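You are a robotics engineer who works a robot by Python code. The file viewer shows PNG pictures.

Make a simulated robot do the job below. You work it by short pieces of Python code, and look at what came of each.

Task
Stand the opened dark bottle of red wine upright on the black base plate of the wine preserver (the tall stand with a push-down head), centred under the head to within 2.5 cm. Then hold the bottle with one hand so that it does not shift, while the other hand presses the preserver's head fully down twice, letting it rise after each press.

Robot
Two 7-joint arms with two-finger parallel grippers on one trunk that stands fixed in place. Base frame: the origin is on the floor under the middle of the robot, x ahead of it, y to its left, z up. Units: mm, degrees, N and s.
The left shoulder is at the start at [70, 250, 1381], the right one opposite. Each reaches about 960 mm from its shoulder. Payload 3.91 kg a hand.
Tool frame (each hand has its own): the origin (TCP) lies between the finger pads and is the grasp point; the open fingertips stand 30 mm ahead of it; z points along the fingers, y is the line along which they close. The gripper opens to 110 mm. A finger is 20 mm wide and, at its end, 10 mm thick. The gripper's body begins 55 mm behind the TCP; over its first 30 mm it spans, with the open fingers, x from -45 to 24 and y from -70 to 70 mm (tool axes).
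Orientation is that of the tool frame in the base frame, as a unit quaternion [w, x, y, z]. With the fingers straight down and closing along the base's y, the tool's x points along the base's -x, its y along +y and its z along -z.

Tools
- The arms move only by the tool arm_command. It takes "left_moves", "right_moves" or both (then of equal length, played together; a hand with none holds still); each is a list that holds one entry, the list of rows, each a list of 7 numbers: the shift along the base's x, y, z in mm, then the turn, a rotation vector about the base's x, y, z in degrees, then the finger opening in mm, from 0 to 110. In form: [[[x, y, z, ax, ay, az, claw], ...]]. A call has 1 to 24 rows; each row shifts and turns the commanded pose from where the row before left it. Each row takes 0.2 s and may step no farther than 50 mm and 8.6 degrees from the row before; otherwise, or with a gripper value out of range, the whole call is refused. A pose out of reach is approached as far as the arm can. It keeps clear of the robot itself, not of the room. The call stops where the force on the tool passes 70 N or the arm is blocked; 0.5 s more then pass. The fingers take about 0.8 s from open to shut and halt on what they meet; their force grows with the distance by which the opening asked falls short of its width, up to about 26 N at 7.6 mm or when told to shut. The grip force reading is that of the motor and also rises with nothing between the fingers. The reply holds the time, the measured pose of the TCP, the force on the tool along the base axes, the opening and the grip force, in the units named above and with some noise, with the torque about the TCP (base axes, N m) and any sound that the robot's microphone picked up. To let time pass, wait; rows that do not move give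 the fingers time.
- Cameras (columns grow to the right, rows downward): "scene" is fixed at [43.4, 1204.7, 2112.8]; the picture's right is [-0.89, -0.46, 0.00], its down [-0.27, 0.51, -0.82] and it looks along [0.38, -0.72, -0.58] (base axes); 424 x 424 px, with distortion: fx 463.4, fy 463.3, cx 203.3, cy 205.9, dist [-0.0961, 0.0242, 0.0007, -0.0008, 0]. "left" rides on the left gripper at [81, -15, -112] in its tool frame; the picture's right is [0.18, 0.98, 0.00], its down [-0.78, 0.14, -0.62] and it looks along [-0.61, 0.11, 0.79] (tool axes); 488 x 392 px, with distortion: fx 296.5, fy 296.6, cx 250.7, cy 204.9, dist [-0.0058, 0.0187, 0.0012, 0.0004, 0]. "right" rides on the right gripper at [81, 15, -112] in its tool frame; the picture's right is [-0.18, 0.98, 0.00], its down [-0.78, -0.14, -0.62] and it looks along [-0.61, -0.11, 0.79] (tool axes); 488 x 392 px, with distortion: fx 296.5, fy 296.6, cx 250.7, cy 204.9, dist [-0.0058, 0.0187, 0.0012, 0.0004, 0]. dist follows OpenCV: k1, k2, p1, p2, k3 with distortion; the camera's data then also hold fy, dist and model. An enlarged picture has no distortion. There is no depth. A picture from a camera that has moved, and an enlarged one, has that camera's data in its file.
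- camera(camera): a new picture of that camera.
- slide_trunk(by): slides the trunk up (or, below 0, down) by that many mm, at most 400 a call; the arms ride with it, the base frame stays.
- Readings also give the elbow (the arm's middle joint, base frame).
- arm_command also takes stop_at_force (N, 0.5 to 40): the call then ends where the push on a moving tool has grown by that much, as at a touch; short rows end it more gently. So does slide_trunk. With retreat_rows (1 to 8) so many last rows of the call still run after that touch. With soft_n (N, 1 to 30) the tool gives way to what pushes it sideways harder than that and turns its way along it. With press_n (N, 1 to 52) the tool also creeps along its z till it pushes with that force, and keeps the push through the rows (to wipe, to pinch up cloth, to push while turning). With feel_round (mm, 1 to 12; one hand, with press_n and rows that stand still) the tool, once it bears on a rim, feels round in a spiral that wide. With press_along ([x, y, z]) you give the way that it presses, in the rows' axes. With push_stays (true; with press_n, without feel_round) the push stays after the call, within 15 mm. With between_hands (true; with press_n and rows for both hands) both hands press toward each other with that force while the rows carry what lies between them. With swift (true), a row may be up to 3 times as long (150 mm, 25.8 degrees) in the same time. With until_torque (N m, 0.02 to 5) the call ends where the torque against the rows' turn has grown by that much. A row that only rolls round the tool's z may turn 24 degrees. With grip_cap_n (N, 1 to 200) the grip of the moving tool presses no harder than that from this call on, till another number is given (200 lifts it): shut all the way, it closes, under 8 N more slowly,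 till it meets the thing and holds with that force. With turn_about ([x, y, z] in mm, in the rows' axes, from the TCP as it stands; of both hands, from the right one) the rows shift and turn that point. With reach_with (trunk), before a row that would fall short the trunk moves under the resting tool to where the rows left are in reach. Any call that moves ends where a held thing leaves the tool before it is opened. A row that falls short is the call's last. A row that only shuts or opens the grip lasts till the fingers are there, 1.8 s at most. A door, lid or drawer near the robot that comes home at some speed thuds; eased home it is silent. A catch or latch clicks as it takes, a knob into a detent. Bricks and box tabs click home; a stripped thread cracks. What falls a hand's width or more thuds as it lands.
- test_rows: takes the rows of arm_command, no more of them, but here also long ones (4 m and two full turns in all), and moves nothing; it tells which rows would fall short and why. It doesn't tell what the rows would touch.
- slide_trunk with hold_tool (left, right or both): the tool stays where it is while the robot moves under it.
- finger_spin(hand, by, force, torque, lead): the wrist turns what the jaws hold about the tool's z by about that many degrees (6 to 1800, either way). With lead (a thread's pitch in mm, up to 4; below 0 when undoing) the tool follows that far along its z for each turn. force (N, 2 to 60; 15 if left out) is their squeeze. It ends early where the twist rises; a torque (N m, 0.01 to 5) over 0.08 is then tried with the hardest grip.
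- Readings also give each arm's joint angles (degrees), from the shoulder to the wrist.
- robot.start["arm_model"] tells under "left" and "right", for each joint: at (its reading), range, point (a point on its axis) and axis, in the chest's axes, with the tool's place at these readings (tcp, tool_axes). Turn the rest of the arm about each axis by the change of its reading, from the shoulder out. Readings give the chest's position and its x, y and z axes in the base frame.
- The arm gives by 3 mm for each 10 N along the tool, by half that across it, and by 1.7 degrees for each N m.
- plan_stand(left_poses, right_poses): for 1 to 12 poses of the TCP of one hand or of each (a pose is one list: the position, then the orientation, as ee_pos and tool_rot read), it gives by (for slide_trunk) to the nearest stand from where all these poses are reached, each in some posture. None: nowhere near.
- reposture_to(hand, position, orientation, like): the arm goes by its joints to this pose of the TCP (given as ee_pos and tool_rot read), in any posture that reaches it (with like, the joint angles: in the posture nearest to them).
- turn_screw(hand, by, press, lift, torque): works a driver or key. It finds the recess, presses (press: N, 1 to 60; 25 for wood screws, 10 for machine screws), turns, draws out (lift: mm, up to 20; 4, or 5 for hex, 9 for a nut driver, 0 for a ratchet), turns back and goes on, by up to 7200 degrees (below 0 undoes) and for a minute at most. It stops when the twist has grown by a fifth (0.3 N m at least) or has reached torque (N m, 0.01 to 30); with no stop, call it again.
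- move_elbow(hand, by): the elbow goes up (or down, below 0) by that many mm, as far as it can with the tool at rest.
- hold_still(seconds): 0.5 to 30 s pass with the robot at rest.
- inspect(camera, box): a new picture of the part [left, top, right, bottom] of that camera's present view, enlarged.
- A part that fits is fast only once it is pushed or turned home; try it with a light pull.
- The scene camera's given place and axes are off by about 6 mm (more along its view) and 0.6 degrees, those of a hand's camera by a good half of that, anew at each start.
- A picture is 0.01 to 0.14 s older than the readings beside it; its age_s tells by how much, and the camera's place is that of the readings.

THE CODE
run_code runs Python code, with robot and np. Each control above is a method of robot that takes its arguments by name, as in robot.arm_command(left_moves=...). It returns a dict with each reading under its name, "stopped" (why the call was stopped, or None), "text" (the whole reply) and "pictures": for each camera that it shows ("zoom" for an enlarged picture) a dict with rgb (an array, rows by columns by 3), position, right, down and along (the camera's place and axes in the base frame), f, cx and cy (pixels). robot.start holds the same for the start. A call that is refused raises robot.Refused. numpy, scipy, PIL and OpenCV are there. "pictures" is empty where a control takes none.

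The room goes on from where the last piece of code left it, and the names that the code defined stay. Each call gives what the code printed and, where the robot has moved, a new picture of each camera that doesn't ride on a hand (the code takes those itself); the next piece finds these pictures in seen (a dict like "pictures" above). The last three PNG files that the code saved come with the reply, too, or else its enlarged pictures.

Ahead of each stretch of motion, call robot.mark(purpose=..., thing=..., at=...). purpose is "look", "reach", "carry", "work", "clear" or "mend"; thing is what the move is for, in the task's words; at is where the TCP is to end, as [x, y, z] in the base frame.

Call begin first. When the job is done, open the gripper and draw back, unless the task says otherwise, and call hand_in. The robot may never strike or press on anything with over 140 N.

Request:
begin()

```text
The code runs in /workdir/runs/start0.
t: 0.0
left_ee_pos: [300.5, 302.1, 1693.7]
left_tool_rot: [0.0, 0.0, 1.0, -0.001]
left_wrist_force: [-0.2, 0.8, 0.8]
left_ft_torque: [0.0, 0.0, 0.02]
left_width: 110.2
left_grip_force: 0.0
left_joint angles: [11.8, 144.6, 34.0, 94.1, -23.3, 115.3, -146.7]
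left_elbow: [18.8, 471.9, 1714.1]
right_ee_pos: [347.0, 11.4, 1631.6]
right_tool_rot: [-0.001, 0.001, 1.0, 0.0]
right_wrist_force: [-0.6, -0.2, 0.5]
right_ft_torque: [0.01, -0.01, -0.03]
right_width: 110.4
right_grip_force: 0.1
right_joint angles: [132.3, 12.8, -68.7, 88.5, -44.5, 115.1, -85.3]
right_elbow: [355.8, -321.9, 1652.3]
trunk travel left (down, up): [-816.0, 124.0]
chest position: [3.9, 1.8, 1380.0]
chest axes: [[1.0, -0.0004, -0.0023], [0.0004, 1.0, -0.001], [0.0023, 0.001, 1.0]]
at 0 s; pictures: scene
```

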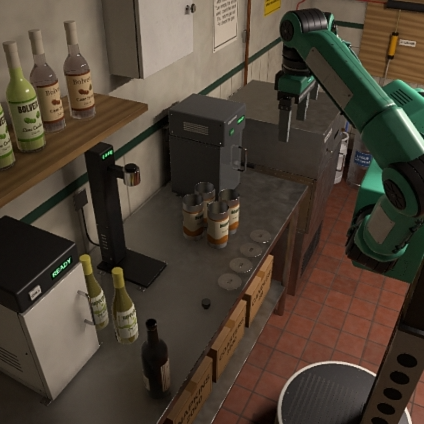

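```python
from PIL import Image
import json
print(robot.start.keys())
print(robot.start['text'])
print(json.dumps(robot.start['arm_model'],default=str))
def save(p,name,s=1):
    im=Image.fromarray(np.asarray(p['rgb']).astype(np.uint8))
    if s!=1: im=im.resize((int(im.width*s),int(im.height*s)),Image.LANCZOS)
    im.save(name)
P0={}
for c in ['scene','left','right']:
    r=robot.camera(camera=c)
    p=r['pictures'][c]; P0[c]=p
    print(c,{k:v for k,v in p.items() if k!='rgb'})
    save(p,c+'.png',2)
```

```text
dict_keys(['stopped', 'text', 't', 'left_ee_pos', 'left_tool_rot', 'left_wrist_force', 'left_ft_torque', 'left_width', 'left_grip_force', 'left_joint angles', 'left_elbow', 'right_ee_pos', 'right_tool_rot', 'right_wrist_force', 'right_ft_torque', 'right_width', 'right_grip_force', 'right_joint angles', 'right_elbow', 'trunk travel left (down, up)', 'chest position', 'chest axes', 'pictures', 'arm_model'])
t: 0.0
left_ee_pos: [300.5, 302.1, 1693.7]
left_tool_rot: [0.0, 0.0, 1.0, -0.001]
left_wrist_force: [-0.2, 0.8, 0.8]
left_ft_torque: [0.0, 0.0, 0.02]
left_width: 110.2
left_grip_force: 0.0
left_joint angles: [11.8, 144.6, 34.0, 94.1, -23.3, 115.3, -146.7]
left_elbow: [18.8, 471.9, 1714.1]
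right_ee_pos: [347.0, 11.4, 1631.6]
right_tool_rot: [-0.001, 0.001, 1.0, 0.0]
right_wrist_force: [-0.6, -0.2, 0.5]
right_ft_torque: [0.01, -0.01, -0.03]
right_width: 110.4
right_grip_force: 0.1
right_joint angles: [132.3, 12.8, -68.7, 88.5, -44.5, 115.1, -85.3]
right_elbow: [355.8, -321.9, 1652.3]
trunk travel left (down, up): [-816.0, 124.0]
chest position: [3.9, 1.8, 1380.0]
chest axes: [[1.0, -0.0004, -0.0023], [0.0004, 1.0, -0.001], [0.0023, 0.001, 1.0]]
{"left": {"at": [11.82, 144.57, 33.96, 94.13, -23.26, 115.26, -146.74], "range": [[-66.0, 170.0], [-23.0, 147.0], [-147.0, 147.0], [2.0, 144.0], [-164.0, 164.0], [-115.0, 115.0], [-172.0, 172.0]], "point": [[66.9, 173.0, 0.7], [66.9, 248.6, 0.7], [46.6, 318.1, 96.5], [14.3, 471.1, 329.6], [101.3, 423.2, 397.0], [291.2, 298.4, 505.1], [291.4, 298.4, 450.1]], "axis": [[0.0, -1.0, -0.001], [0.9783, -0.0002, 0.207], [0.1687, -0.579, -0.7977], [0.6461, 0.6761, -0.3541], [-0.7546, 0.4962, -0.4293], [0.5483, 0.8363, 0.0028], [-0.004, -0.0007, 1.0]], "slides": [false, false, false, false, false, false, false], "tcp": [291.9, 298.5, 315.1], "tool_axes": [[-1.0, -0.0001, -0.004], [-0.0001, 1.0, 0.0007], [0.004, 0.0007, -1.0]]}, "right": {"at": [132.34, 12.81, -68.65, 88.53, -44.52, 115.1, -85.31], "range": [[-66.0, 170.0], [-23.0, 147.0], [-147.0, 147.0], [2.0, 144.0], [-164.0, 164.0], [-115.0, 115.0], [-172.0, 172.0]], "point": [[66.9, -175.8, 0.3], [66.9, -251.4, 0.2], [153.2, -278.1, 79.2], [352.7, -322.2, 271.7], [358.2, -220.3, 335.0], [339.4, 6.6, 442.1], [339.6, 6.7, 387.1]], "axis": [[0.0, -1.0, -0.001], [0.6752, 0.0007, -0.7376], [0.7193, -0.2224, 0.6582], [-0.6884, -0.3556, 0.6321], [-0.075, 0.9018, 0.4257], [-0.9967, -0.0813, -0.0033], [0.0031, 0.0018, -1.0]], "slides": [false, false, false, false, false, false, false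], "tcp": [340.0, 6.9, 252.1], "tool_axes": [[-1.0, 0.0004, -0.0031], [0.0004, 1.0, 0.0018], [0.0031, 0.0018, -1.0]]}}
scene {'position': array([  43.4, 1204.7, 2112.8]), 'right': array([-0.887 , -0.4617,  0.    ]), 'down': array([-0.2668,  0.5126, -0.8161]), 'along': array([ 0.3768, -0.7239, -0.5779]), 'f': 463.4, 'cx': 203.3, 'cy': 205.9, 'fy': 463.3, 'dist': array([-0.0961,  0.0242,  0.0007, -0.0008,  0.    ]), 'model': 'radial', 'age_s': 0.027}
left {'position': array([ 220. ,  287.3, 1805.8]), 'right': array([-1.789e-01,  9.839e-01, -7.000e-04]), 'down': array([0.7755, 0.1415, 0.6153]), 'along': array([ 0.6055,  0.1095, -0.7883]), 'f': 296.5, 'cx': 250.7, 'cy': 204.9, 'fy': 296.6, 'dist': array([-0.0058,  0.0187,  0.0012,  0.0004,  0.    ]), 'model': 'radial', 'age_s': 0.026}
right {'position': array([ 266. ,   25.5, 1744. ]), 'right': array([ 0.1797,  0.9838, -0.0011]), 'down': array([ 0.7765, -0.1412,  0.6141]), 'along': array([ 0.6041, -0.1112, -0.7891]), 'f': 296.5, 'cx': 250.7, 'cy': 204.9, 'fy': 296.6, 'dist': array([-0.0058,  0.0187,  0.0012,  0.0004,  0.    ]), 'model': 'radial', 'age_s': 0.029}
at 0 s; pictures: scene.png, left.png, right.png
```

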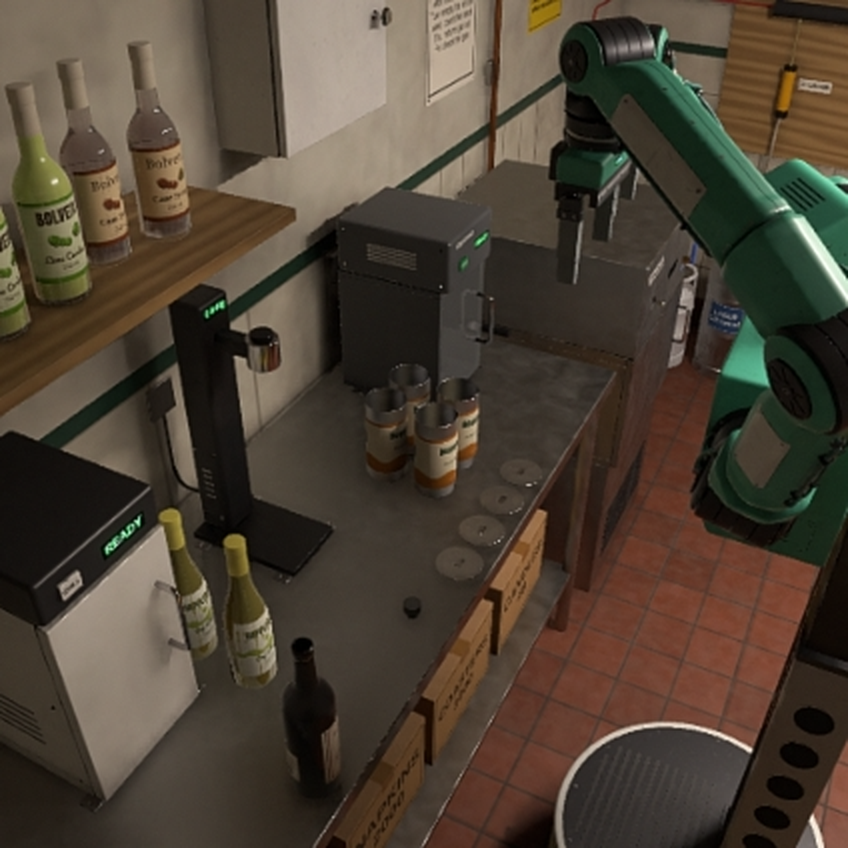

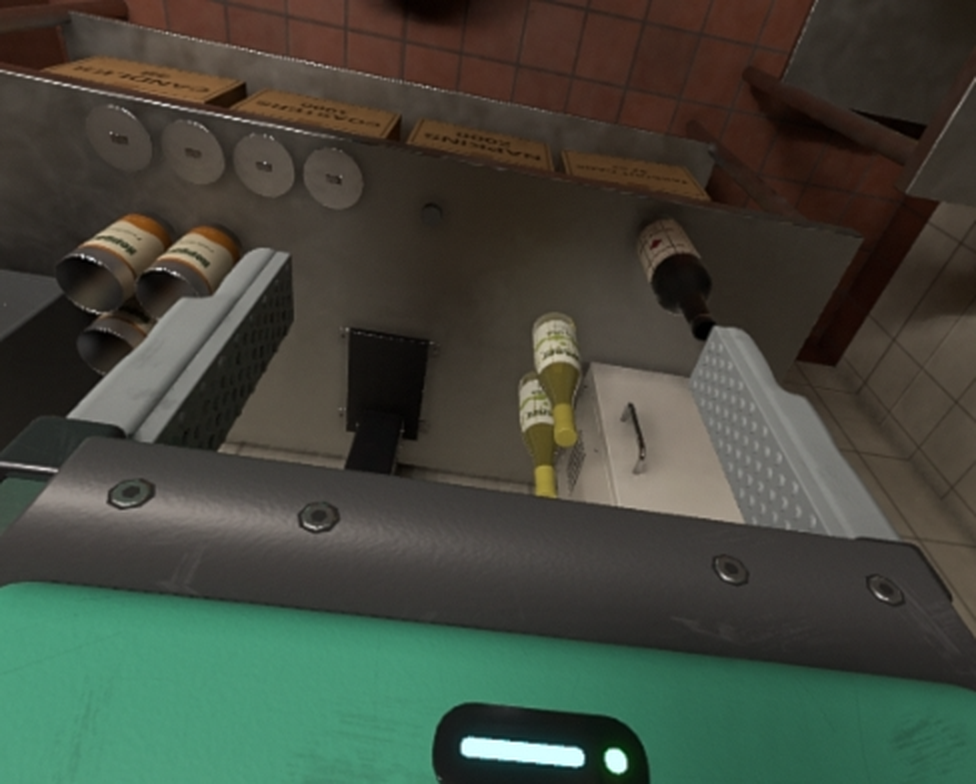

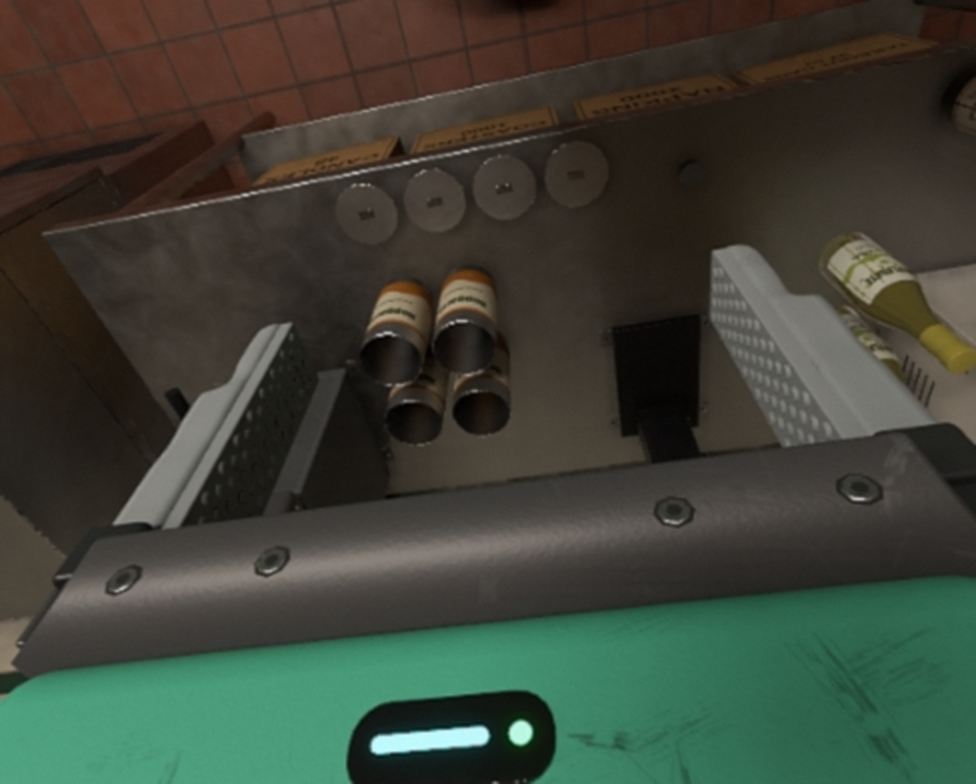

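```python
def zoom(cam,box,name):
    r=robot.inspect(camera=cam,box=box)
    p=r['pictures']['zoom']
    print(name,p['rgb'].shape,{k:v for k,v in p.items() if k!='rgb'})
    save(p,name+'.png')
    return p
Z={}
Z['s_pres']=zoom('scene',[60,130,220,300],'s_pres')
Z['s_head']=zoom('scene',[80,135,155,210],'s_head')
Z['s_bot']=zoom('scene',[105,305,205,405],'s_bot')
```

```text
s_pres (424, 424, 3) {'position': array([  43.4, 1204.7, 2112.8]), 'right': array([-0.887 , -0.4617,  0.    ]), 'down': array([-0.2668,  0.5126, -0.8161]), 'along': array([ 0.3768, -0.7239, -0.5779]), 'f': 1141.9, 'cx': 369.9, 'cy': 189.2, 'age_s': 0.027}
s_head (424, 424, 3) {'position': array([  43.4, 1204.7, 2112.8]), 'right': array([-0.887 , -0.4617,  0.    ]), 'down': array([-0.2668,  0.5126, -0.8161]), 'along': array([ 0.3768, -0.7239, -0.5779]), 'f': 2585.2, 'cx': 693.8, 'cy': 400.1, 'age_s': 0.027}
s_bot (424, 424, 3) {'position': array([  43.4, 1204.7, 2112.8]), 'right': array([-0.887 , -0.4617,  0.    ]), 'down': array([-0.2668,  0.5126, -0.8161]), 'along': array([ 0.3768, -0.7239, -0.5779]), 'f': 1892.9, 'cx': 413.1, 'cy': -406.5, 'age_s': 0.027}
at 0 s; pictures: s_pres.png, s_head.png, s_bot.png
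```

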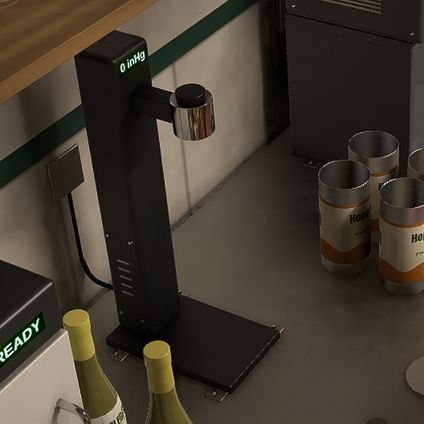

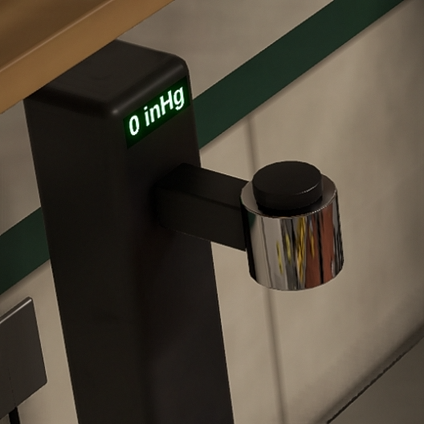

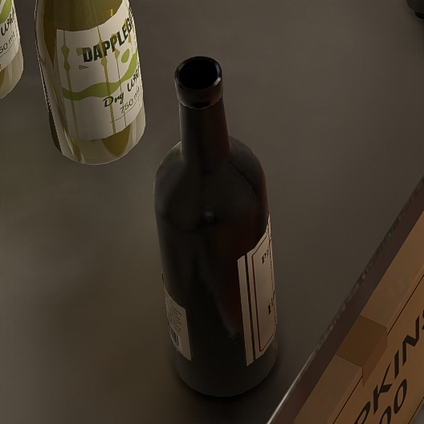

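```python
Z['l_pl']=zoom('left',[150,150,240,245],'l_pl')
Z['r_pl']=zoom('right',[285,145,375,240],'r_pl')
Z['l_bot']=zoom('left',[295,95,385,185],'l_bot')
```

```text
l_pl (392, 488, 3) {'position': array([ 220. ,  287.3, 1805.8]), 'right': array([-1.789e-01,  9.839e-01, -7.000e-04]), 'down': array([0.7755, 0.1415, 0.6153]), 'along': array([ 0.6055,  0.1095, -0.7883]), 'f': 1221.9, 'cx': 473.9, 'cy': 226.6, 'age_s': 0.026}
r_pl (392, 488, 3) {'position': array([ 266. ,   25.5, 1744. ]), 'right': array([ 0.1797,  0.9838, -0.0011]), 'down': array([ 0.7765, -0.1412,  0.6141]), 'along': array([ 0.6041, -0.1112, -0.7891]), 'f': 1221.9, 'cx': -83.0, 'cy': 247.1, 'age_s': 0.029}
l_bot (392, 488, 3) {'position': array([ 220. ,  287.3, 1805.8]), 'right': array([-1.789e-01,  9.839e-01, -7.000e-04]), 'down': array([0.7755, 0.1415, 0.6153]), 'along': array([ 0.6055,  0.1095, -0.7883]), 'f': 1288.3, 'cx': -144.1, 'cy': 478.2, 'age_s': 0.026}
at 0 s; pictures: l_pl.png, r_pl.png, l_bot.png
```

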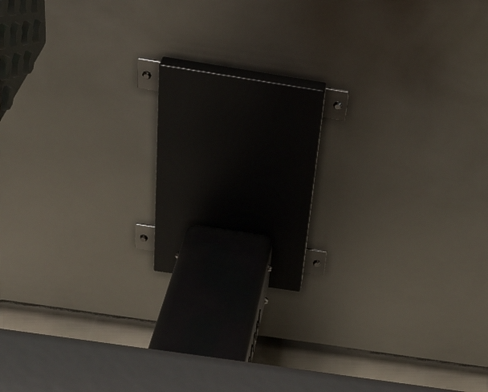

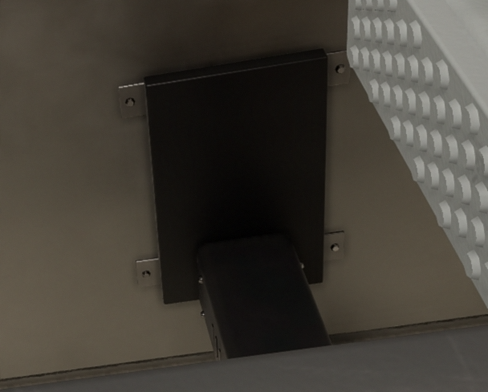

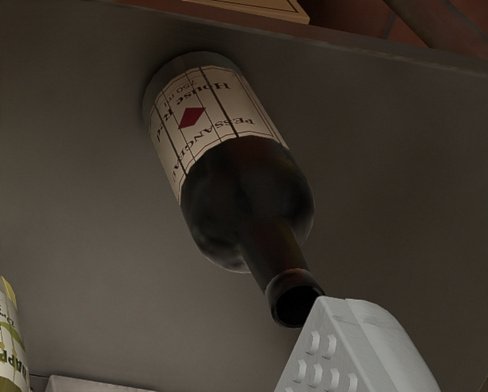

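```python
import cv2
def ray(p,u,v):
    if p.get('dist') is not None and 'dist' in p:
        K=np.array([[p['f'],0,p['cx']],[0,p.get('fy',p['f']),p['cy']],[0,0,1.]])
        x,y=cv2.undistortPoints(np.array([[[u,v]]],float),K,np.array(p['dist'],float))[0,0]
    else:
        x=(u-p['cx'])/p['f']; y=(v-p['cy'])/p['f']
    d=np.array(p['along'])+x*np.array(p['right'])+y*np.array(p['down'])
    return np.array(p['position'],float),d/np.linalg.norm(d)
def tri(*rs):
    A=np.zeros((3,3));b=np.zeros(3)
    for o,d in rs:
        M=np.eye(3)-np.outer(d,d);A+=M;b+=M@o
    X=np.linalg.solve(A,b)
    return X.round(1),[round(float(np.linalg.norm(np.cross(X-o,d))),1) for o,d in rs]
def onz(r,z):
    o,d=r; return (o+d*(z-o[2])/d[2]).round(1)
def onax(r,i,val):
    o,d=r; return (o+d*(val-o[i])/d[i]).round(1)
def proj(p,X):
    d=np.array(X,float)-p['position']
    x=d@p['right']/(d@p['along']); y=d@p['down']/(d@p['along'])
    if 'dist' in p:
        k1,k2,p1,p2,k3=p['dist']; r2=x*x+y*y; s=1+k1*r2+k2*r2*r2
        x,y=x*s+2*p1*x*y+p2*(r2+2*x*x), y*s+p1*(r2+2*y*y)+2*p2*x*y
    return np.array([p['cx']+p['f']*x,p['cy']+p.get('fy',p['f'])*y])
L,R,S=Z['l_pl'],Z['r_pl'],Z['s_pres']
print('front right(-y) top',tri(ray(L,160,64),ray(R,145,84),ray(S,279,331)), tri(ray(L,160,64),ray(R,145,84)))
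print('front left top',tri(ray(L,324,90),ray(R,327,56),ray(S,231,386)),tri(ray(L,324,90),ray(R,327,56)))
print('back left top',tri(ray(L,301,291),ray(R,323,282),ray(S,106,338)),tri(ray(L,301,291),ray(R,323,282)))
print('back right top',tri(ray(L,154,270),ray(R,163,303)))
print('screw FR',tri(ray(L,147,75),ray(R,130,102)))
print('screw FL',tri(ray(L,337,105),ray(R,340,69),ray(S,215,394)),tri(ray(L,337,105),ray(R,340,69)))
print('screw BL',tri(ray(L,317,264),ray(R,335,247),ray(S,121,354)))
print('screw BR',tri(ray(L,144,238),ray(R,146,274)))
print('mouth',tri(ray(Z['l_bot'],298,305),ray(Z['s_bot'],198,73)))
l,r,s=P0['left'],P0['right'],P0['scene']
print('cork',tri(ray(l,432/2,213/2),ray(r,692/2,173/2),ray(s,412/2,603/2)))
print('white1 top',tri(ray(l,566/2,437/2),ray(r,965/2,360/2),ray(s,234/2,541/2)))
print('white2 top',tri(ray(l,547/2,497/2),ray(s,169/2,516/2)))
print('lid',tri(ray(l,334/2,179/2),ray(r,576/2,174/2),ray(s,459/2,563/2)))
```

```text
front right(-y) top (array([770.3, 116.5, 925. ]), [8.1, 5.5, 3.2]) (array([796.6, 115.8, 884.6]), [3.3, 3.3])
front left top (array([767.9, 252.8, 929.7]), [8.1, 5.7, 3.0]) (array([793.1, 258.3, 890.9]), [3.5, 3.5])
back left top (array([992.1, 254.5, 930.1]), [8.4, 5.8, 3.3]) (array([1029.8,  260.4,  889.6]), [3.4, 3.4])
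back right top (array([1030.8,  116.2,  887.3]), [3.1, 3.1])
screw FR (array([815.9, 103.3, 876.3]), [2.7, 2.7])
screw FL (array([788.6, 265.7, 916.8]), [7.6, 4.9, 3.4]) (array([811.9, 271.1, 882.7]), [3.3, 3.3])
screw BL (array([958.8, 265.7, 924. ]), [9.9, 5.9, 5.8])
screw BR (array([1000.9,  103.9,  877.5]), [2.6, 2.6])
mouth (array([ 518.6,  580. , 1208.9]), [2.5, 2.5])
cork (array([540. , 234.1, 940.5]), [7.3, 5.4, 2.6])
white1 top (array([ 709.2,  460.8, 1200.9]), [5.3, 5.0, 1.1])
white2 top (array([ 824. ,  464.1, 1206.1]), [1.6, 1.6])
lid (array([522.2,  85.9, 914.9]), [8.5, 5.4, 3.8])
at 0 s; pictures: none, as the robot has not moved
```

```python
H=Z['s_head']
for y in (175,185,195):
    print(y,'cap top',onax(ray(H,287,180),1,y),'head bottom front',onax(ray(H,297,270),1,y),'col top',onax(ray(H,108,72),1,y))
Z['s_shelf']=zoom('scene',[0,10,200,210],'s_shelf')
Z['s_grip']=zoom('scene',[260,60,350,150],'s_grip')
Z['s_lids']=zoom('scene',[190,215,290,315],'s_lids')
```

```text
175 cap top [ 842.2  175.  1359.4] head bottom front [ 841.8  175.  1298.5] col top [ 963.7  175.  1399.1]
185 cap top [ 834.5  185.  1366.7] head bottom front [ 834.1  185.  1306.4] col top [ 954.8  185.  1406. ]
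195 cap top [ 826.7  195.  1374. ] head bottom front [ 826.3  195.  1314.3] col top [ 945.9  195.  1413. ]
s_shelf (424, 424, 3) {'position': array([  43.4, 1204.7, 2112.8]), 'right': array([-0.887 , -0.4617,  0.    ]), 'down': array([-0.2668,  0.5126, -0.8161]), 'along': array([ 0.3768, -0.7239, -0.5779]), 'f': 948.5, 'cx': 430.6, 'cy': 415.5, 'age_s': 0.027}
s_grip (424, 424, 3) {'position': array([  43.4, 1204.7, 2112.8]), 'right': array([-0.887 , -0.4617,  0.    ]), 'down': array([-0.2668,  0.5126, -0.8161]), 'along': array([ 0.3768, -0.7239, -0.5779]), 'f': 2117.2, 'cx': -260.1, 'cy': 680.3, 'age_s': 0.027}
s_lids (424, 424, 3) {'position': array([  43.4, 1204.7, 2112.8]), 'right': array([-0.887 , -0.4617,  0.    ]), 'down': array([-0.2668,  0.5126, -0.8161]), 'along': array([ 0.3768, -0.7239, -0.5779]), 'f': 1945.7, 'cx': 56.2, 'cy': -38.2, 'age_s': 0.027}
at 0 s; pictures: s_shelf.png, s_grip.png, s_lids.png
```

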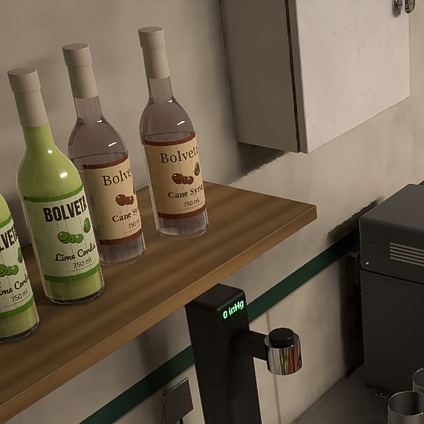

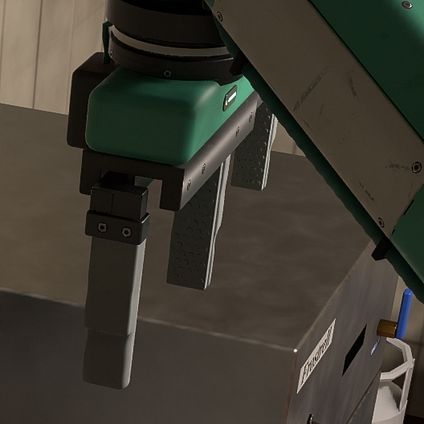

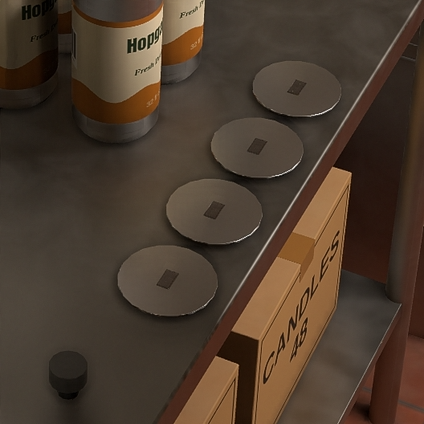

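```python
G=Z['s_grip']
for X in [(310.5,367.1,1663.7),(290.5,367.1,1663.7),(310.5,247.1,1663.7),(290.5,247.1,1663.7),(357,-43.8,1601.6),(337,-43.8,1601.6)]:
    print(X,proj(G,X).round(1))
Z['l_lids']=zoom('left',[35,20,235,160],'l_lids')
Z['r_lids']=zoom('right',[160,30,360,170],'r_lids')
Z['r_corner']=zoom('right',[0,80,100,160],'r_corner')
```

```text
(310.5, 367.1, 1663.7) [ 68.  386.5]
(290.5, 367.1, 1663.7) [109.8 396. ]
(310.5, 247.1, 1663.7) [152.3 287.1]
(290.5, 247.1, 1663.7) [191.2 295.1]
(357, -43.8, 1601.6) [219.3 187.8]
(337, -43.8, 1601.6) [250.7 193.6]
l_lids (392, 488, 3) {'position': array([ 220. ,  287.3, 1805.8]), 'right': array([-1.789e-01,  9.839e-01, -7.000e-04]), 'down': array([0.7755, 0.1415, 0.6153]), 'along': array([ 0.6055,  0.1095, -0.7883]), 'f': 724.5, 'cx': 526.3, 'cy': 476.9, 'age_s': 0.026}
r_lids (392, 488, 3) {'position': array([ 266. ,   25.5, 1744. ]), 'right': array([ 0.1797,  0.9838, -0.0011]), 'down': array([ 0.7765, -0.1412,  0.6141]), 'along': array([ 0.6041, -0.1112, -0.7891]), 'f': 722.4, 'cx': 221.3, 'cy': 451.7, 'age_s': 0.029}
r_corner (392, 488, 3) {'position': array([ 266. ,   25.5, 1744. ]), 'right': array([ 0.1797,  0.9838, -0.0011]), 'down': array([ 0.7765, -0.1412,  0.6141]), 'along': array([ 0.6041, -0.1112, -0.7891]), 'f': 1450.0, 'cx': 1223.1, 'cy': 611.4, 'age_s': 0.029}
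at 0 s; pictures: l_lids.png, r_lids.png, r_corner.png
```

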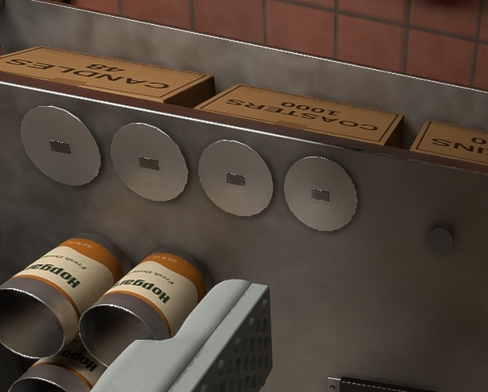

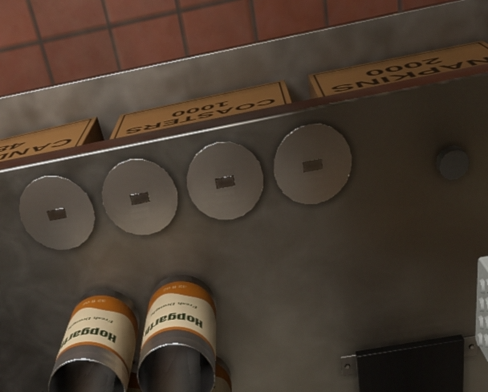

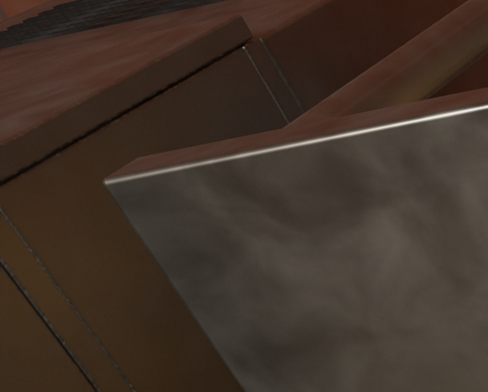

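```python
from scipy.optimize import least_squares
from scipy.spatial.transform import Rotation as Ro
def corr(p,e):
    M=np.stack([p['right'],p['down'],p['along']],1)
    M2=M@Ro.from_rotvec(np.radians(e[:3])).as_matrix()
    q=dict(p); q['position']=p['position']+M@e[3:]; q['right'],q['down'],q['along']=M2.T
    return q
for k in Z: Z[k]['cam']={'s':'scene','l':'left','r':'right'}[k[0]]
for k in P0: P0[k]['cam']=k
LL,RL,SL=Z['l_lids'],Z['r_lids'],Z['s_lids']
obs={
'pFR':[(L,160,64),(R,145,84),(S,279,331)],
'pFL':[(L,324,90),(R,327,56),(S,231,386)],
'pBL':[(L,301,291),(R,323,282),(S,106,338)],
'pBR':[(L,154,270),(R,163,303)],
'sFR':[(L,147,75),(R,130,102)],
'sFL':[(L,337,105),(R,340,69),(S,215,394)],
'sBL':[(L,317,264),(R,335,247),(S,121,354)],
'sBR':[(L,144,238),(R,146,274)],
'mouth':[(Z['l_bot'],298,305),(Z['s_bot'],198,73)],
'lid1':[(LL,321,195),(RL,312.5,165),(SL,168,279)],
'lid2':[(LL,235.5,179),(RL,225,181.5),(SL,214.5,210)],
'lid3':[(LL,149,163),(RL,139.5,198),(SL,257,146.5)],
'lid4':[(LL,60,147),(RL,56.5,213.5),(SL,297,88)],
'cork':[(LL,441,239.5),(RL,454,164.5),(SL,68,364)],
'corner':[(Z['r_corner'],105,182),(s,615/2,372/2)],
'w1':[(l,566/2,437/2),(r,965/2,360/2),(S,157,349)],
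}
known=[(G,83,381,(310.5,367.1,1663.7)),(G,124,390,(290.5,367.1,1663.7)),(G,167,283,(310.5,247.1,1663.7)),(G,205,290,(290.5,247.1,1663.7)),(G,232,186,(357,-43.8,1601.6)),(G,262,191,(337,-43.8,1601.6))]
same_z=[['pFR','pFL','pBL','pBR'],['sFR','sFL','sBL','sBR'],['lid1','lid2','lid3','lid4']]
cams=['scene','left','right']
def BA(obs,known,same_z,extra=None,verbose=True):
    names=list(obs)
    X0=np.concatenate([np.zeros(18)]+[tri(*[ray(*o) for o in obs[n]])[0] for n in names])
    sig=np.array([.4]*3+[4,4,8]+([.25]*3+[2.2,2.2,4])*2)
    def f(x):
        E={c:x[6*i:6*i+6] for i,c in enumerate(cams)}
        Pt={n:x[18+3*i:21+3*i] for i,n in enumerate(names)}
        res=list(x[:18]/sig)
        for n in names:
            for p,u,v in obs[n]:
                res+=list((proj(corr(p,E[p['cam']]),Pt[n])-[u,v])/np.hypot(0.8,p['f']*0.0007))
        for p,u,v,X in known:
            res+=list((proj(corr(p,E[p['cam']]),X)-[u,v])/4)
        for g in same_z:
            m=np.mean([Pt[n][2] for n in g]); res+=[(Pt[n][2]-m)/0.5 for n in g]
        res.append((Pt['lid1'][2]-Pt['sFL'][2])/3); res.append((Pt['lid1'][2]-Pt['corner'][2]-3)/3)
        if extra: res+=extra(Pt)
        return np.array(res)
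    so=least_squares(f,X0)
    x=so.x; C=np.linalg.inv(so.jac.T@so.jac); sd=np.sqrt(np.diag(C))
    E={c:x[6*i:6*i+6] for i,c in enumerate(cams)}
    Pt={n:x[18+3*i:21+3*i] for i,n in enumerate(names)}
    if verbose:
        print('cost',so.cost,len(so.fun)-len(x))
        for c in cams: print(c,E[c].round(2))
        for i,n in enumerate(names): print(n,Pt[n].round(1),sd[18+3*i:21+3*i].round(1))
    return E,Pt
E,Pt=BA(obs,known,same_z)
def cr(p,u,v): return ray(corr(p,E[p['cam']]),u,v)
def cp(p,X): return proj(corr(p,E[p['cam']]),X)
```

```text
cost 14.474458377480556 64
scene [ 0.01 -0.25 -0.11 -2.04  3.23 -4.16]
left [ 0.25 -0.24 -0.15 -0.94  0.35  2.05]
right [-0.01  0.17  0.31  1.47  0.93  3.33]
pFR [775.7 116.6 919.2] [4.6 3.2 6.5]
pFL [775.9 253.7 919.5] [4.6 3.  6.5]
pBL [1003.   255.3  919.4] [6.2 3.3 6.5]
pBR [1001.9  116.4  919.3] [6.3 3.5 6.5]
sFR [793.9 104.3 911.2] [4.8 3.3 6.6]
sFL [794.4 266.6 911. ] [4.7 3.  6.6]
sBL [971.6 266.6 911.3] [6.  3.3 6.6]
sBR [972.1 104.7 911.2] [6.1 3.6 6.6]
mouth [ 525.2  580.5 1196.6] [2.8 3.  4. ]
lid1 [526.5  86.2 911.1] [3.2 3.2 6.4]
lid2 [526.3 -13.3 911.1] [3.2 3.6 6.5]
lid3 [ 526.4 -112.4  911.1] [3.3 4.2 6.5]
lid4 [ 526.3 -211.4  911.1] [3.3 4.9 6.5]
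cork [546.1 235.  935.8] [3.3 2.8 6. ]
corner [ 469.8 -677.9  907.8] [3.6 9.8 7.3]
w1 [ 715.5  463.4 1195.3] [3.8 2.9 4.3]
at 0 s; pictures: none, as the robot has not moved
```

```python
yc=185.5
print('cap top',onax(cr(H,287,181),1,yc))
print('chrome top',onax(cr(H,289,195),1,yc))
print('chrome bottom centre',onax(cr(H,297,267),1,yc))
d=np.linalg.norm(onax(cr(H,287,181),1,yc)-H['position']); dd=(onax(cr(H,287,181),1,yc)-H['position'])@H['along']
print('chrome dia',95*dd/H['f'],'cap dia',69*dd/H['f'])
# column base from hand cams
for p,u,v in [(L,187,226),(L,272,236),(R,197,243),(R,290,233)]: print('col base',onz(cr(p,u,v),919.4))
# counter back edge
for p,u,v in [(L,0,300),(L,480,362),(R,20,377),(R,480,318)]: print('back',onz(cr(p,u,v),908))
SH=Z['s_shelf']
for xw in (1080,1100,1120,1140):
    a=onax(cr(SH,209,181),0,xw); print('shelf back',a,'front corner',onz(cr(SH,316,206),a[2]),'front edge',onz(cr(SH,0,398),a[2]),'syrup',onz(cr(SH,181,222),a[2]))
# bottle
B=Z['s_bot'];LB=Z['l_bot']
def overlay(p,curves,name,s=2):
    im=cv2.resize(np.clip(np.asarray(p['rgb']).astype(float)**0.7*255**0.3,0,255).astype(np.uint8),None,fx=s,fy=s,interpolation=cv2.INTER_CUBIC)
    for c in curves:
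        pts=np.array([(cp(p,X)+0.5)*s-0.5 for X in c])
        cv2.polylines(im,[(pts*16).astype(np.int32)],False,(0,255,0),1,cv2.LINE_AA,4)
    Image.fromarray(im).save(name)
def circ(x,y,z,r): return [(x+r*np.cos(t),y+r*np.sin(t),z) for t in np.linspace(0,2*np.pi,50)]
bx,by=525.2,580.5
cs=[circ(bx,by,908,37),circ(bx,by,1000,37),circ(bx,by,1085,37),circ(bx,by,1130,15),circ(bx,by,1196.6,14.5)]
overlay(B,cs,'o1.png');overlay(LB,cs,'o2.png')
for nm,a,b in [('can1',(385,404),(481,408)),('can2',(436,417),(465,346)),('can3',(457,391),(391,358)),('can4',(409,377),(413,418))]:
    print(nm,tri(cr(s,a[0]/2,a[1]/2),cr(r,b[0]/2,b[1]/2)))
print('chiller corner bottom',onz(cr(l,592/2,363/2),915), onz(cr(s,198/2,692/2),915), onz(cr(s,104/2,800/2),915))
print('chiller top', onax(cr(s,150/2,487/2),0,812))
print('handle',tri(cr(l,630/2,403/2),cr(s,190/2,650/2)),tri(cr(l,643/2,468/2),cr(s,175/2,592/2)))
print('grey machine',onz(cr(s,346/2,385/2),910),onz(cr(r,345/2,369/2),1150))
```

```text
cap top [ 846.6  185.5 1359.5]
chrome top [ 846.2  185.5 1350.3]
chrome bottom centre [ 845.9  185.5 1301.5]
chrome dia 54.23131187142196 cap dia 39.38905809608542
col base [943.6 145.1 919.4]
col base [941.  222.8 919.4]
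col base [939.4 148.9 919.4]
col base [943.3 226.9 919.4]
back [1078.4  -33.   908. ]
back [1074.6  442.5  908. ]
back [1079.1  -20.7  908. ]
back [1083.4  399.9  908. ]
shelf back [1080.    37.1 1516.5] front corner [ 863.2   42.4 1516.5] front edge [ 877.4  659.3 1516.5] syrup [1012.   189.9 1516.5]
shelf back [1100.    14.5 1505. ] front corner [ 879.    19.9 1505. ] front edge [ 893.5  648.6 1505. ] syrup [1030.7  170.2 1505. ]
shelf back [1120.    -8.1 1493.5] front corner [ 894.8   -2.6 1493.5] front edge [ 909.6  638.  1493.5] syrup [1049.4  150.5 1493.5]
shelf back [1140.   -30.7 1482. ] front corner [ 910.7  -25.2 1482. ] front edge [ 925.7  627.4 1482. ] syrup [1068.1  130.8 1482. ]
can1 (array([ 777.3,  -94. , 1070.5]), [1.8, 1.8])
can2 (array([ 665.5,  -92.2, 1078.5]), [0.7, 0.7])
can3 (array([ 667.9, -193.6, 1076.5]), [1.7, 1.7])
can4 (array([ 774.8, -193.4, 1075.9]), [3.4, 3.4])
chiller corner bottom [766.  544.7 915. ] [766.6 545.8 915. ] [767.4 763.6 915. ]
chiller top [ 812.   511.4 1294.2]
handle (array([ 730.7,  577.3, 1069.8]), [1.0, 1.0]) (array([ 739.1,  578.9, 1195.4]), [9.0, 9.0])
grey machine [1011.6 -322.5  910. ] [ 626.9 -227.9 1150. ]
at 0 s; pictures: o1.png, o2.png
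```

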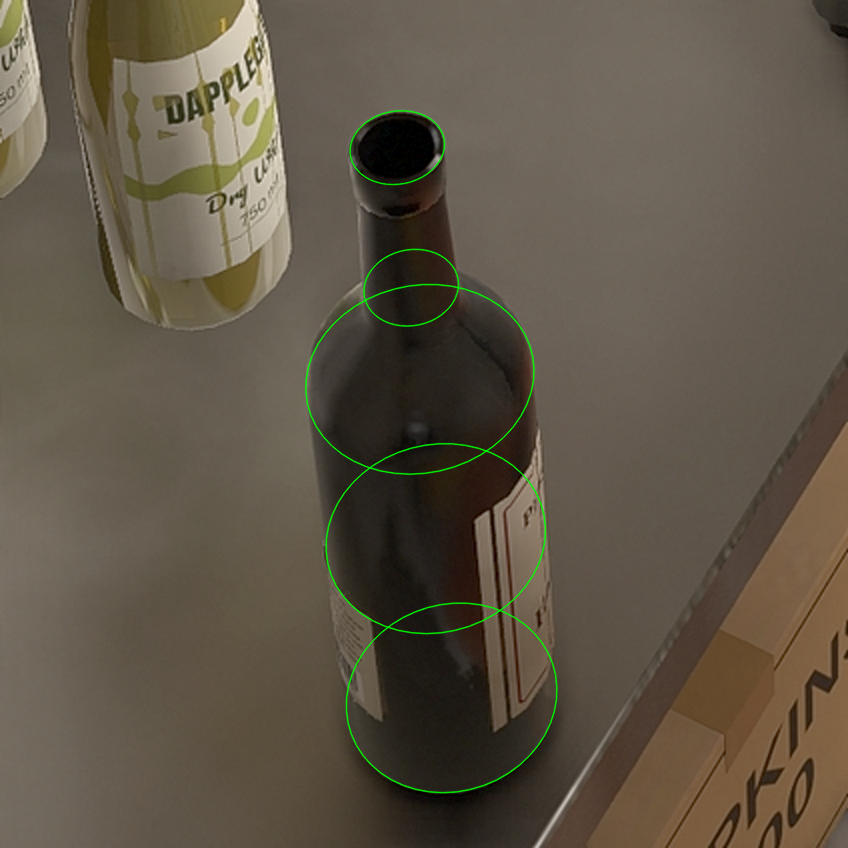

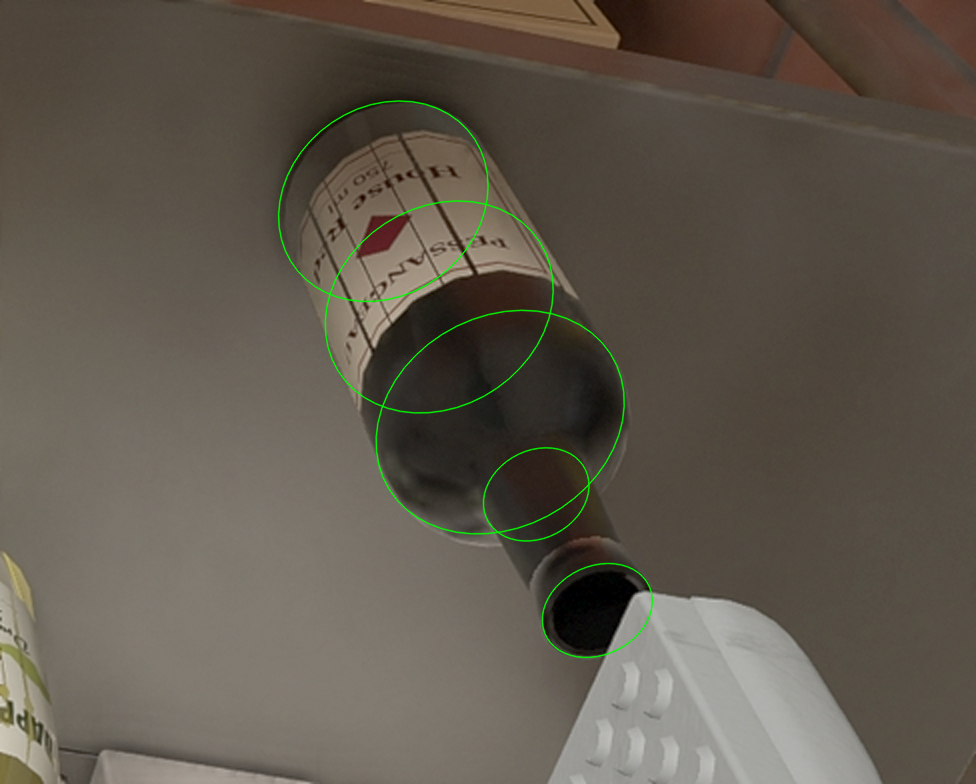

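```python
AM=robot.start['arm_model']
def fk(side,q,chest=None,axes=None):
    m=AM[side]; Rm=np.eye(3); t=np.zeros(3); pts=[]
    for i in range(7):
        p=np.array(m['point'][i]); a=np.array(m['axis'][i]); a=a/np.linalg.norm(a)
        pts.append(Rm@p+t)
        Ri=Ro.from_rotvec(a*np.radians(q[i]-m['at'][i])).as_matrix()
        t=t+Rm@(p-Ri@p); Rm=Rm@Ri
    tcp=Rm@np.array(m['tcp'])+t; T=Rm@np.array(m['tool_axes']).T
    c=np.array(robot.start['chest position'] if chest is None else chest); A=np.array(robot.start['chest axes'] if axes is None else axes).T
    return A@tcp+c, A@T, [A@p+c for p in pts]
def orient(yaw,pitch,camtop=False):
    y,p=np.radians([yaw,pitch])
    z=np.array([np.cos(y)*np.cos(p),np.sin(y)*np.cos(p),-np.sin(p)])
    yy=np.array([-np.sin(y),np.cos(y),0])*(-1 if camtop else 1)
    return Ro.from_matrix(np.stack([np.cross(yy,z),yy,z],1))
def q2R(q): return Ro.from_quat([q[1],q[2],q[3],q[0]])
def R2q(Rr): x,y,z,w=Rr.as_quat(); return [float(w),float(x),float(y),float(z)]
def ik(side,pos,Rr,q0,chest=None,w=0.02):
    lo,hi=np.array(AM[side]['range']).T
    def f(q):
        p,T,_=fk(side,q,chest)
        return np.concatenate([p-pos,np.degrees((Ro.from_matrix(T)*Rr.inv()).as_rotvec())*3,w*(q-q0)])
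    so=least_squares(f,np.clip(q0,lo+1,hi-1),bounds=(lo,hi))
    return so.x,np.linalg.norm(so.fun[:6])
rng=np.random.default_rng(0)
for side,pos,yaw,pit in [('left',(525,580,1055),30,10),('left',(846,185,1066),-5,10),('right',(825,173,1385),30,35)]:
  for top in (False,True):
    print(side,pos,top)
    lo,hi=np.array(AM[side]['range']).T
    for q0 in [np.array(AM[side]['at']),np.array([20,20,0,90,0,0,0.]),np.array([20,60,0,90,0,0,0.])]+[rng.uniform(lo,hi) for _ in range(3)]:
        q,e=ik(side,np.array(pos),orient(yaw,pit,top),q0)
        if e<2: print('  ',q.round(0),round(e,1),fk(side,q)[2][3].round(0))
```

```text
left (525, 580, 1055) False
   [ -7.  10.  30. 110.   3. -29.   9.] 0.0 [ 42. 331. 989.]
   [ -9.  14.  27. 110.  -2. -29.  19.] 0.0 [ 29. 354. 996.]
   [  95.   76. -147.  110.  152.   72.  -42.] 0.0 [ 178.  636. 1372.]
   [  95.    7.  147.  110.   12.  -85. -145.] 0.0 [ 467.  307. 1395.]
left (525, 580, 1055) True
   [-15.  69. -17. 110. -35. -55. -71.] 0.0 [  50.  622. 1233.]
   [ -8.  75. -29. 110. -34. -59. -64.] 0.0 [  73.  634. 1266.]
   [   1.   -1.   40.  110. -162.   32.  -19.] 0.0 [ 92. 258. 980.]
   [  25.  -18.   67.  110. -146.   46.  -64.] 0.0 [ 238.  142. 1033.]
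left (846, 185, 1066) False
   [ 31.  -1.  -6.  70.  -1. -21.   3.] 0.0 [ 295.  240. 1048.]
   [ 31.   1. -10.  70.  -5. -21.  11.] 0.0 [ 297.  257. 1049.]
left (846, 185, 1066) True
   [ 50.  26. -63.  70. -27. -32. -94.] 0.0 [ 357.  410. 1150.]
   [ 51.  27. -65.  70. -27. -33. -92.] 0.0 [ 361.  413. 1157.]
   [ 34.  10. -25.  70. 164.  23.  38.] 0.2 [ 309.  315. 1064.]
   [ 68.  29. -97.  70. -24. -40. -66.] 0.0 [ 405.  427. 1246.]
right (825, 173, 1385) False
   [ 106.   -6. -101.   49.  -99.   42. -144.] 0.0 [ 453. -189. 1483.]
   [ 75. -23. -19.  49.  11. -69.   5.] 0.0 [ 429.  -87. 1305.]
   [ 75. -23. -20.  49.  11. -69.   6.] 0.0 [ 430.  -89. 1305.]
right (825, 173, 1385) True
   [  98.   -5.  -85.   49. -114.   49.   33.] 0.0 [ 463. -192. 1437.]
   [  83.  -12.  -48.   49.   36.  -63. -160.] 0.0 [ 458. -153. 1346.]
   [  97.   -6.  -82.   49. -116.   51.   32.] 0.0 [ 464. -191. 1430.]
   [  79.  -16.  -37.   49.   26.  -66. -166.] 0.0 [ 449. -129. 1325.]
at 0 s; pictures: none, as the robot has not moved
```

```python
from scipy.interpolate import CubicSpline, PchipInterpolator
CMD={'left':(np.array(robot.start['left_ee_pos'],float),q2R(robot.start['left_tool_rot'])),
     'right':(np.array(robot.start['right_ee_pos'],float),q2R(robot.start['right_tool_rot']))}
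def ease(n,a=0.2):
    t=(np.arange(n)+0.5)/n; v=np.minimum(1,np.minimum(t,1-t)/a+0.1); s=np.cumsum(v); return s/s[-1]
def path(keys,n,a=0.2):
    K=np.array(keys,float); W=np.array([1,1,1,4,4])
    d=np.r_[0,np.cumsum(np.linalg.norm(np.diff(K,axis=0)*W,axis=1))]
    f=PchipInterpolator(d/d[-1],K)
    tt=np.linspace(0,1,400); D=np.r_[0,np.cumsum(np.linalg.norm(np.diff(f(tt),axis=0)*W,axis=1))]
    V=f(np.interp(ease(n,a),D/D[-1],tt))
    return [(v[:3],orient(v[3],v[4])) for v in V]
def rows(start,poses,claw):
    p,Rr=start; out=[]
    cl=np.broadcast_to(claw,(len(poses),))
    for (p2,R2),c in zip(poses,cl):
        out.append([float(x) for x in np.r_[p2-p,np.degrees((R2*Rr.inv()).as_rotvec()),c]]); p,Rr=p2,R2
    return out
def sim(side,poses,q,chest=None):
    for p,Rr in poses:
        q,e=ik(side,p,Rr,np.array(q),chest,w=0.05); pts=fk(side,q,chest)[2]
        print(p.round(0),q.round(0),round(e,1),'elb',pts[3].round(0),'wr',pts[5].round(0))
    return q
GY,GP=30,12
gz=orient(GY,GP).as_matrix()[:,2]
grasp=np.array([525.2,580.5,1052.])
pre=grasp-gz*115
keysL=[[300.5,302.1,1693.7,0,90],[425,450,1480,16,60],[450,525,1280,27,32],[*pre,GY,GP]]
pl=path(keysL,22)
rl=rows(CMD['left'],pl,110)
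print(np.linalg.norm(np.array(rl)[:,:3],axis=1).max(),np.linalg.norm(np.array(rl)[:,3:6],axis=1).max())
qL=sim('left',pl,AM['left']['at'])
print(robot.test_rows(left_moves=[rl])['text'])
keysC=[[*grasp,GY,GP],[530,560,1095,28,GP],[570,380,1100,12,GP],[690,220,1100,-3,GP],[846,185.5,1075,-5,GP]]
pc=path(keysC,12)
sim('left',[(grasp,orient(GY,GP))]+pc,qL)
```

```text
39.877425002298146 5.3425526471910745
[ 305.  307. 1689.] [  11.  144.   33.   95.  -25.  114. -147.] 0.0 elb [  22.  477. 1707.] wr [ 303.  307. 1879.]
[ 315.  317. 1678.] [  11.  143.   32.   96.  -27.  112. -147.] 0.0 elb [  23.  485. 1701.] wr [ 308.  317. 1868.]
[ 329.  331. 1661.] [  12.  140.   31.   98.  -31.  109. -147.] 0.0 elb [  24.  498. 1692.] wr [ 314.  331. 1850.]
[ 348.  350. 1638.] [  12.  138.   29.  101.  -35.  104. -146.] 0.0 elb [  25.  513. 1679.] wr [ 322.  348. 1826.]
[ 367.  371. 1611.] [  13.  134.   26.  105.  -41.   99. -145.] 0.0 elb [  25.  531. 1663.] wr [ 329.  366. 1797.]
[ 385.  391. 1582.] [  14.  131.   23.  108.  -47.   94. -143.] 0.0 elb [  25.  548. 1645.] wr [ 334.  383. 1765.]
[ 400.  410. 1552.] [  15.  127.   20.  112.  -54.   89. -140.] 0.0 elb [  24.  564. 1625.] wr [ 337.  398. 1731.]
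[ 413.  428. 1521.] [  17.  124.   15.  116.  -61.   85. -137.] 0.0 elb [  22.  581. 1601.] wr [ 337.  410. 1695.]
[ 423.  446. 1489.] [  21.  120.   10.  120.  -70.   81. -133.] 0.0 elb [  19.  597. 1575.] wr [ 335.  421. 1656.]
[ 430.  462. 1456.] [  26.  116.    2.  125.  -79.   77. -129.] 0.0 elb [  14.  611. 1546.] wr [ 330.  431. 1615.]
[ 436.  479. 1423.] [  32.  114.   -9.  129.  -89.   72. -125.] 0.0 elb [   3.  617. 1528.] wr [ 326.  440. 1573.]
[ 441.  496. 1390.] [  36.  115.  -20.  132. -100.   65. -120.] 0.0 elb [  -9.  617. 1522.] wr [ 321.  447. 1529.]
[ 446.  510. 1356.] [  38.  115.  -30.  135. -113.   59. -112.] 0.0 elb [ -14.  618. 1516.] wr [ 317.  453. 1483.]
[ 449.  520. 1320.] [  40.  113.  -40.  137. -129.   56. -102.] 0.0 elb [ -11.  622. 1504.] wr [ 312.  455. 1435.]
[ 450.  525. 1283.] [  40.  111.  -49.  139. -146.   56.  -91.] 0.0 elb [  -2.  630. 1487.] wr [ 307.  452. 1384.]
[ 449.  525. 1244.] [  39.  108.  -58.  139. -163.   58.  -81.] 0.0 elb [  13.  637. 1468.] wr [ 301.  447. 1333.]
[ 447.  525. 1204.] [ 148.  127. -147.  138. -164.   66. -126.] 9.2 elb [ -38.  578. 1177.] wr [ 292.  451. 1289.]
[ 442.  525. 1165.] [ 155.  147. -147.  136. -164.   58. -148.] 21.2 elb [ -55.  477. 1076.] wr [ 275.  463. 1243.]
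[ 437.  525. 1129.] [ 148.  147. -147.  133. -164.   48. -147.] 35.1 elb [ -88.  477. 1091.] wr [ 263.  475. 1209.]
[ 433.  524. 1102.] [ 144.  147. -147.  131. -164.   41. -146.] 46.2 elb [-109.  477. 1104.] wr [ 252.  486. 1186.]
[ 429.  524. 1084.] [ 142.  147. -147.  130. -164.   36. -146.] 54.0 elb [-121.  477. 1112.] wr [ 245.  492. 1172.]
[ 428.  524. 1076.] [ 140.  147. -147.  129. -164.   34. -146.] 57.9 elb [-126.  477. 1116.] wr [ 241.  496. 1165.]
left hand would fall short: row 17, 18, 19, 20, 21, 22 (row 17: joint 5 at its end (1 is at the shoulder); short by 34.0 mm and 4.0 degrees; another posture of the arm reaches the last pose; with reach_with the robot looks for a place from which the rows are in reach)
[ 525.  580. 1052.] [ 159.  147. -147.  112. -142.   37. -172.] 80.2 elb [ -31.  477. 1067.] wr [ 317.  572. 1153.]
[ 527.  575. 1070.] [ 160.  147. -147.  114. -143.   38. -172.] 75.1 elb [ -27.  477. 1065.] wr [ 319.  565. 1164.]
[ 533.  547. 1096.] [ 161.  147. -147.  118. -142.   41. -172.] 76.3 elb [ -23.  477. 1064.] wr [ 320.  547. 1187.]
[ 543.  490. 1099.] [ 159.  147. -147.  123. -137.   45. -172.] 100.7 elb [ -30.  477. 1066.] wr [ 310.  522. 1206.]
[ 555.  433. 1100.] [ 159.  147. -147.  128. -132.   49. -172.] 129.6 elb [ -33.  477. 1067.] wr [ 302.  502. 1223.]
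[ 571.  377. 1100.] [ 159.  147. -147.  131. -127.   53. -172.] 163.5 elb [ -31.  477. 1067.] wr [ 296.  485. 1239.]
[ 596.  324. 1100.] [ 161.  147. -147.  134. -122.   57. -172.] 203.6 elb [ -23.  477. 1064.] wr [ 295.  475. 1254.]
[ 628.  275. 1100.] [ 163.  147. -147.  135. -117.   60. -172.] 249.0 elb [ -11.  477. 1061.] wr [ 297.  470. 1267.]
[ 670.  232. 1100.] [ 165.  147. -147.  135. -113.   62. -172.] 299.3 elb [   4.  477. 1057.] wr [ 302.  471. 1277.]
[ 725.  206. 1097.] [ 169.  147. -147.  132. -110.   64. -172.] 352.7 elb [  23.  477. 1054.] wr [ 314.  481. 1283.]
[ 784.  191. 1087.] [ 170.  147. -147.  130. -109.   64. -172.] 406.5 elb [  30.  477. 1053.] wr [ 323.  492. 1280.]
[ 827.  186. 1079.] [ 170.  147. -147.  128. -109.   63. -172.] 444.4 elb [  30.  477. 1053.] wr [ 327.  500. 1273.]
[ 846.  185. 1075.] [ 170.  147. -147.  127. -108.   62. -172.] 459.9 elb [  30.  477. 1053.] wr [ 329.  503. 1270.]
at 0 s; pictures: scene
```

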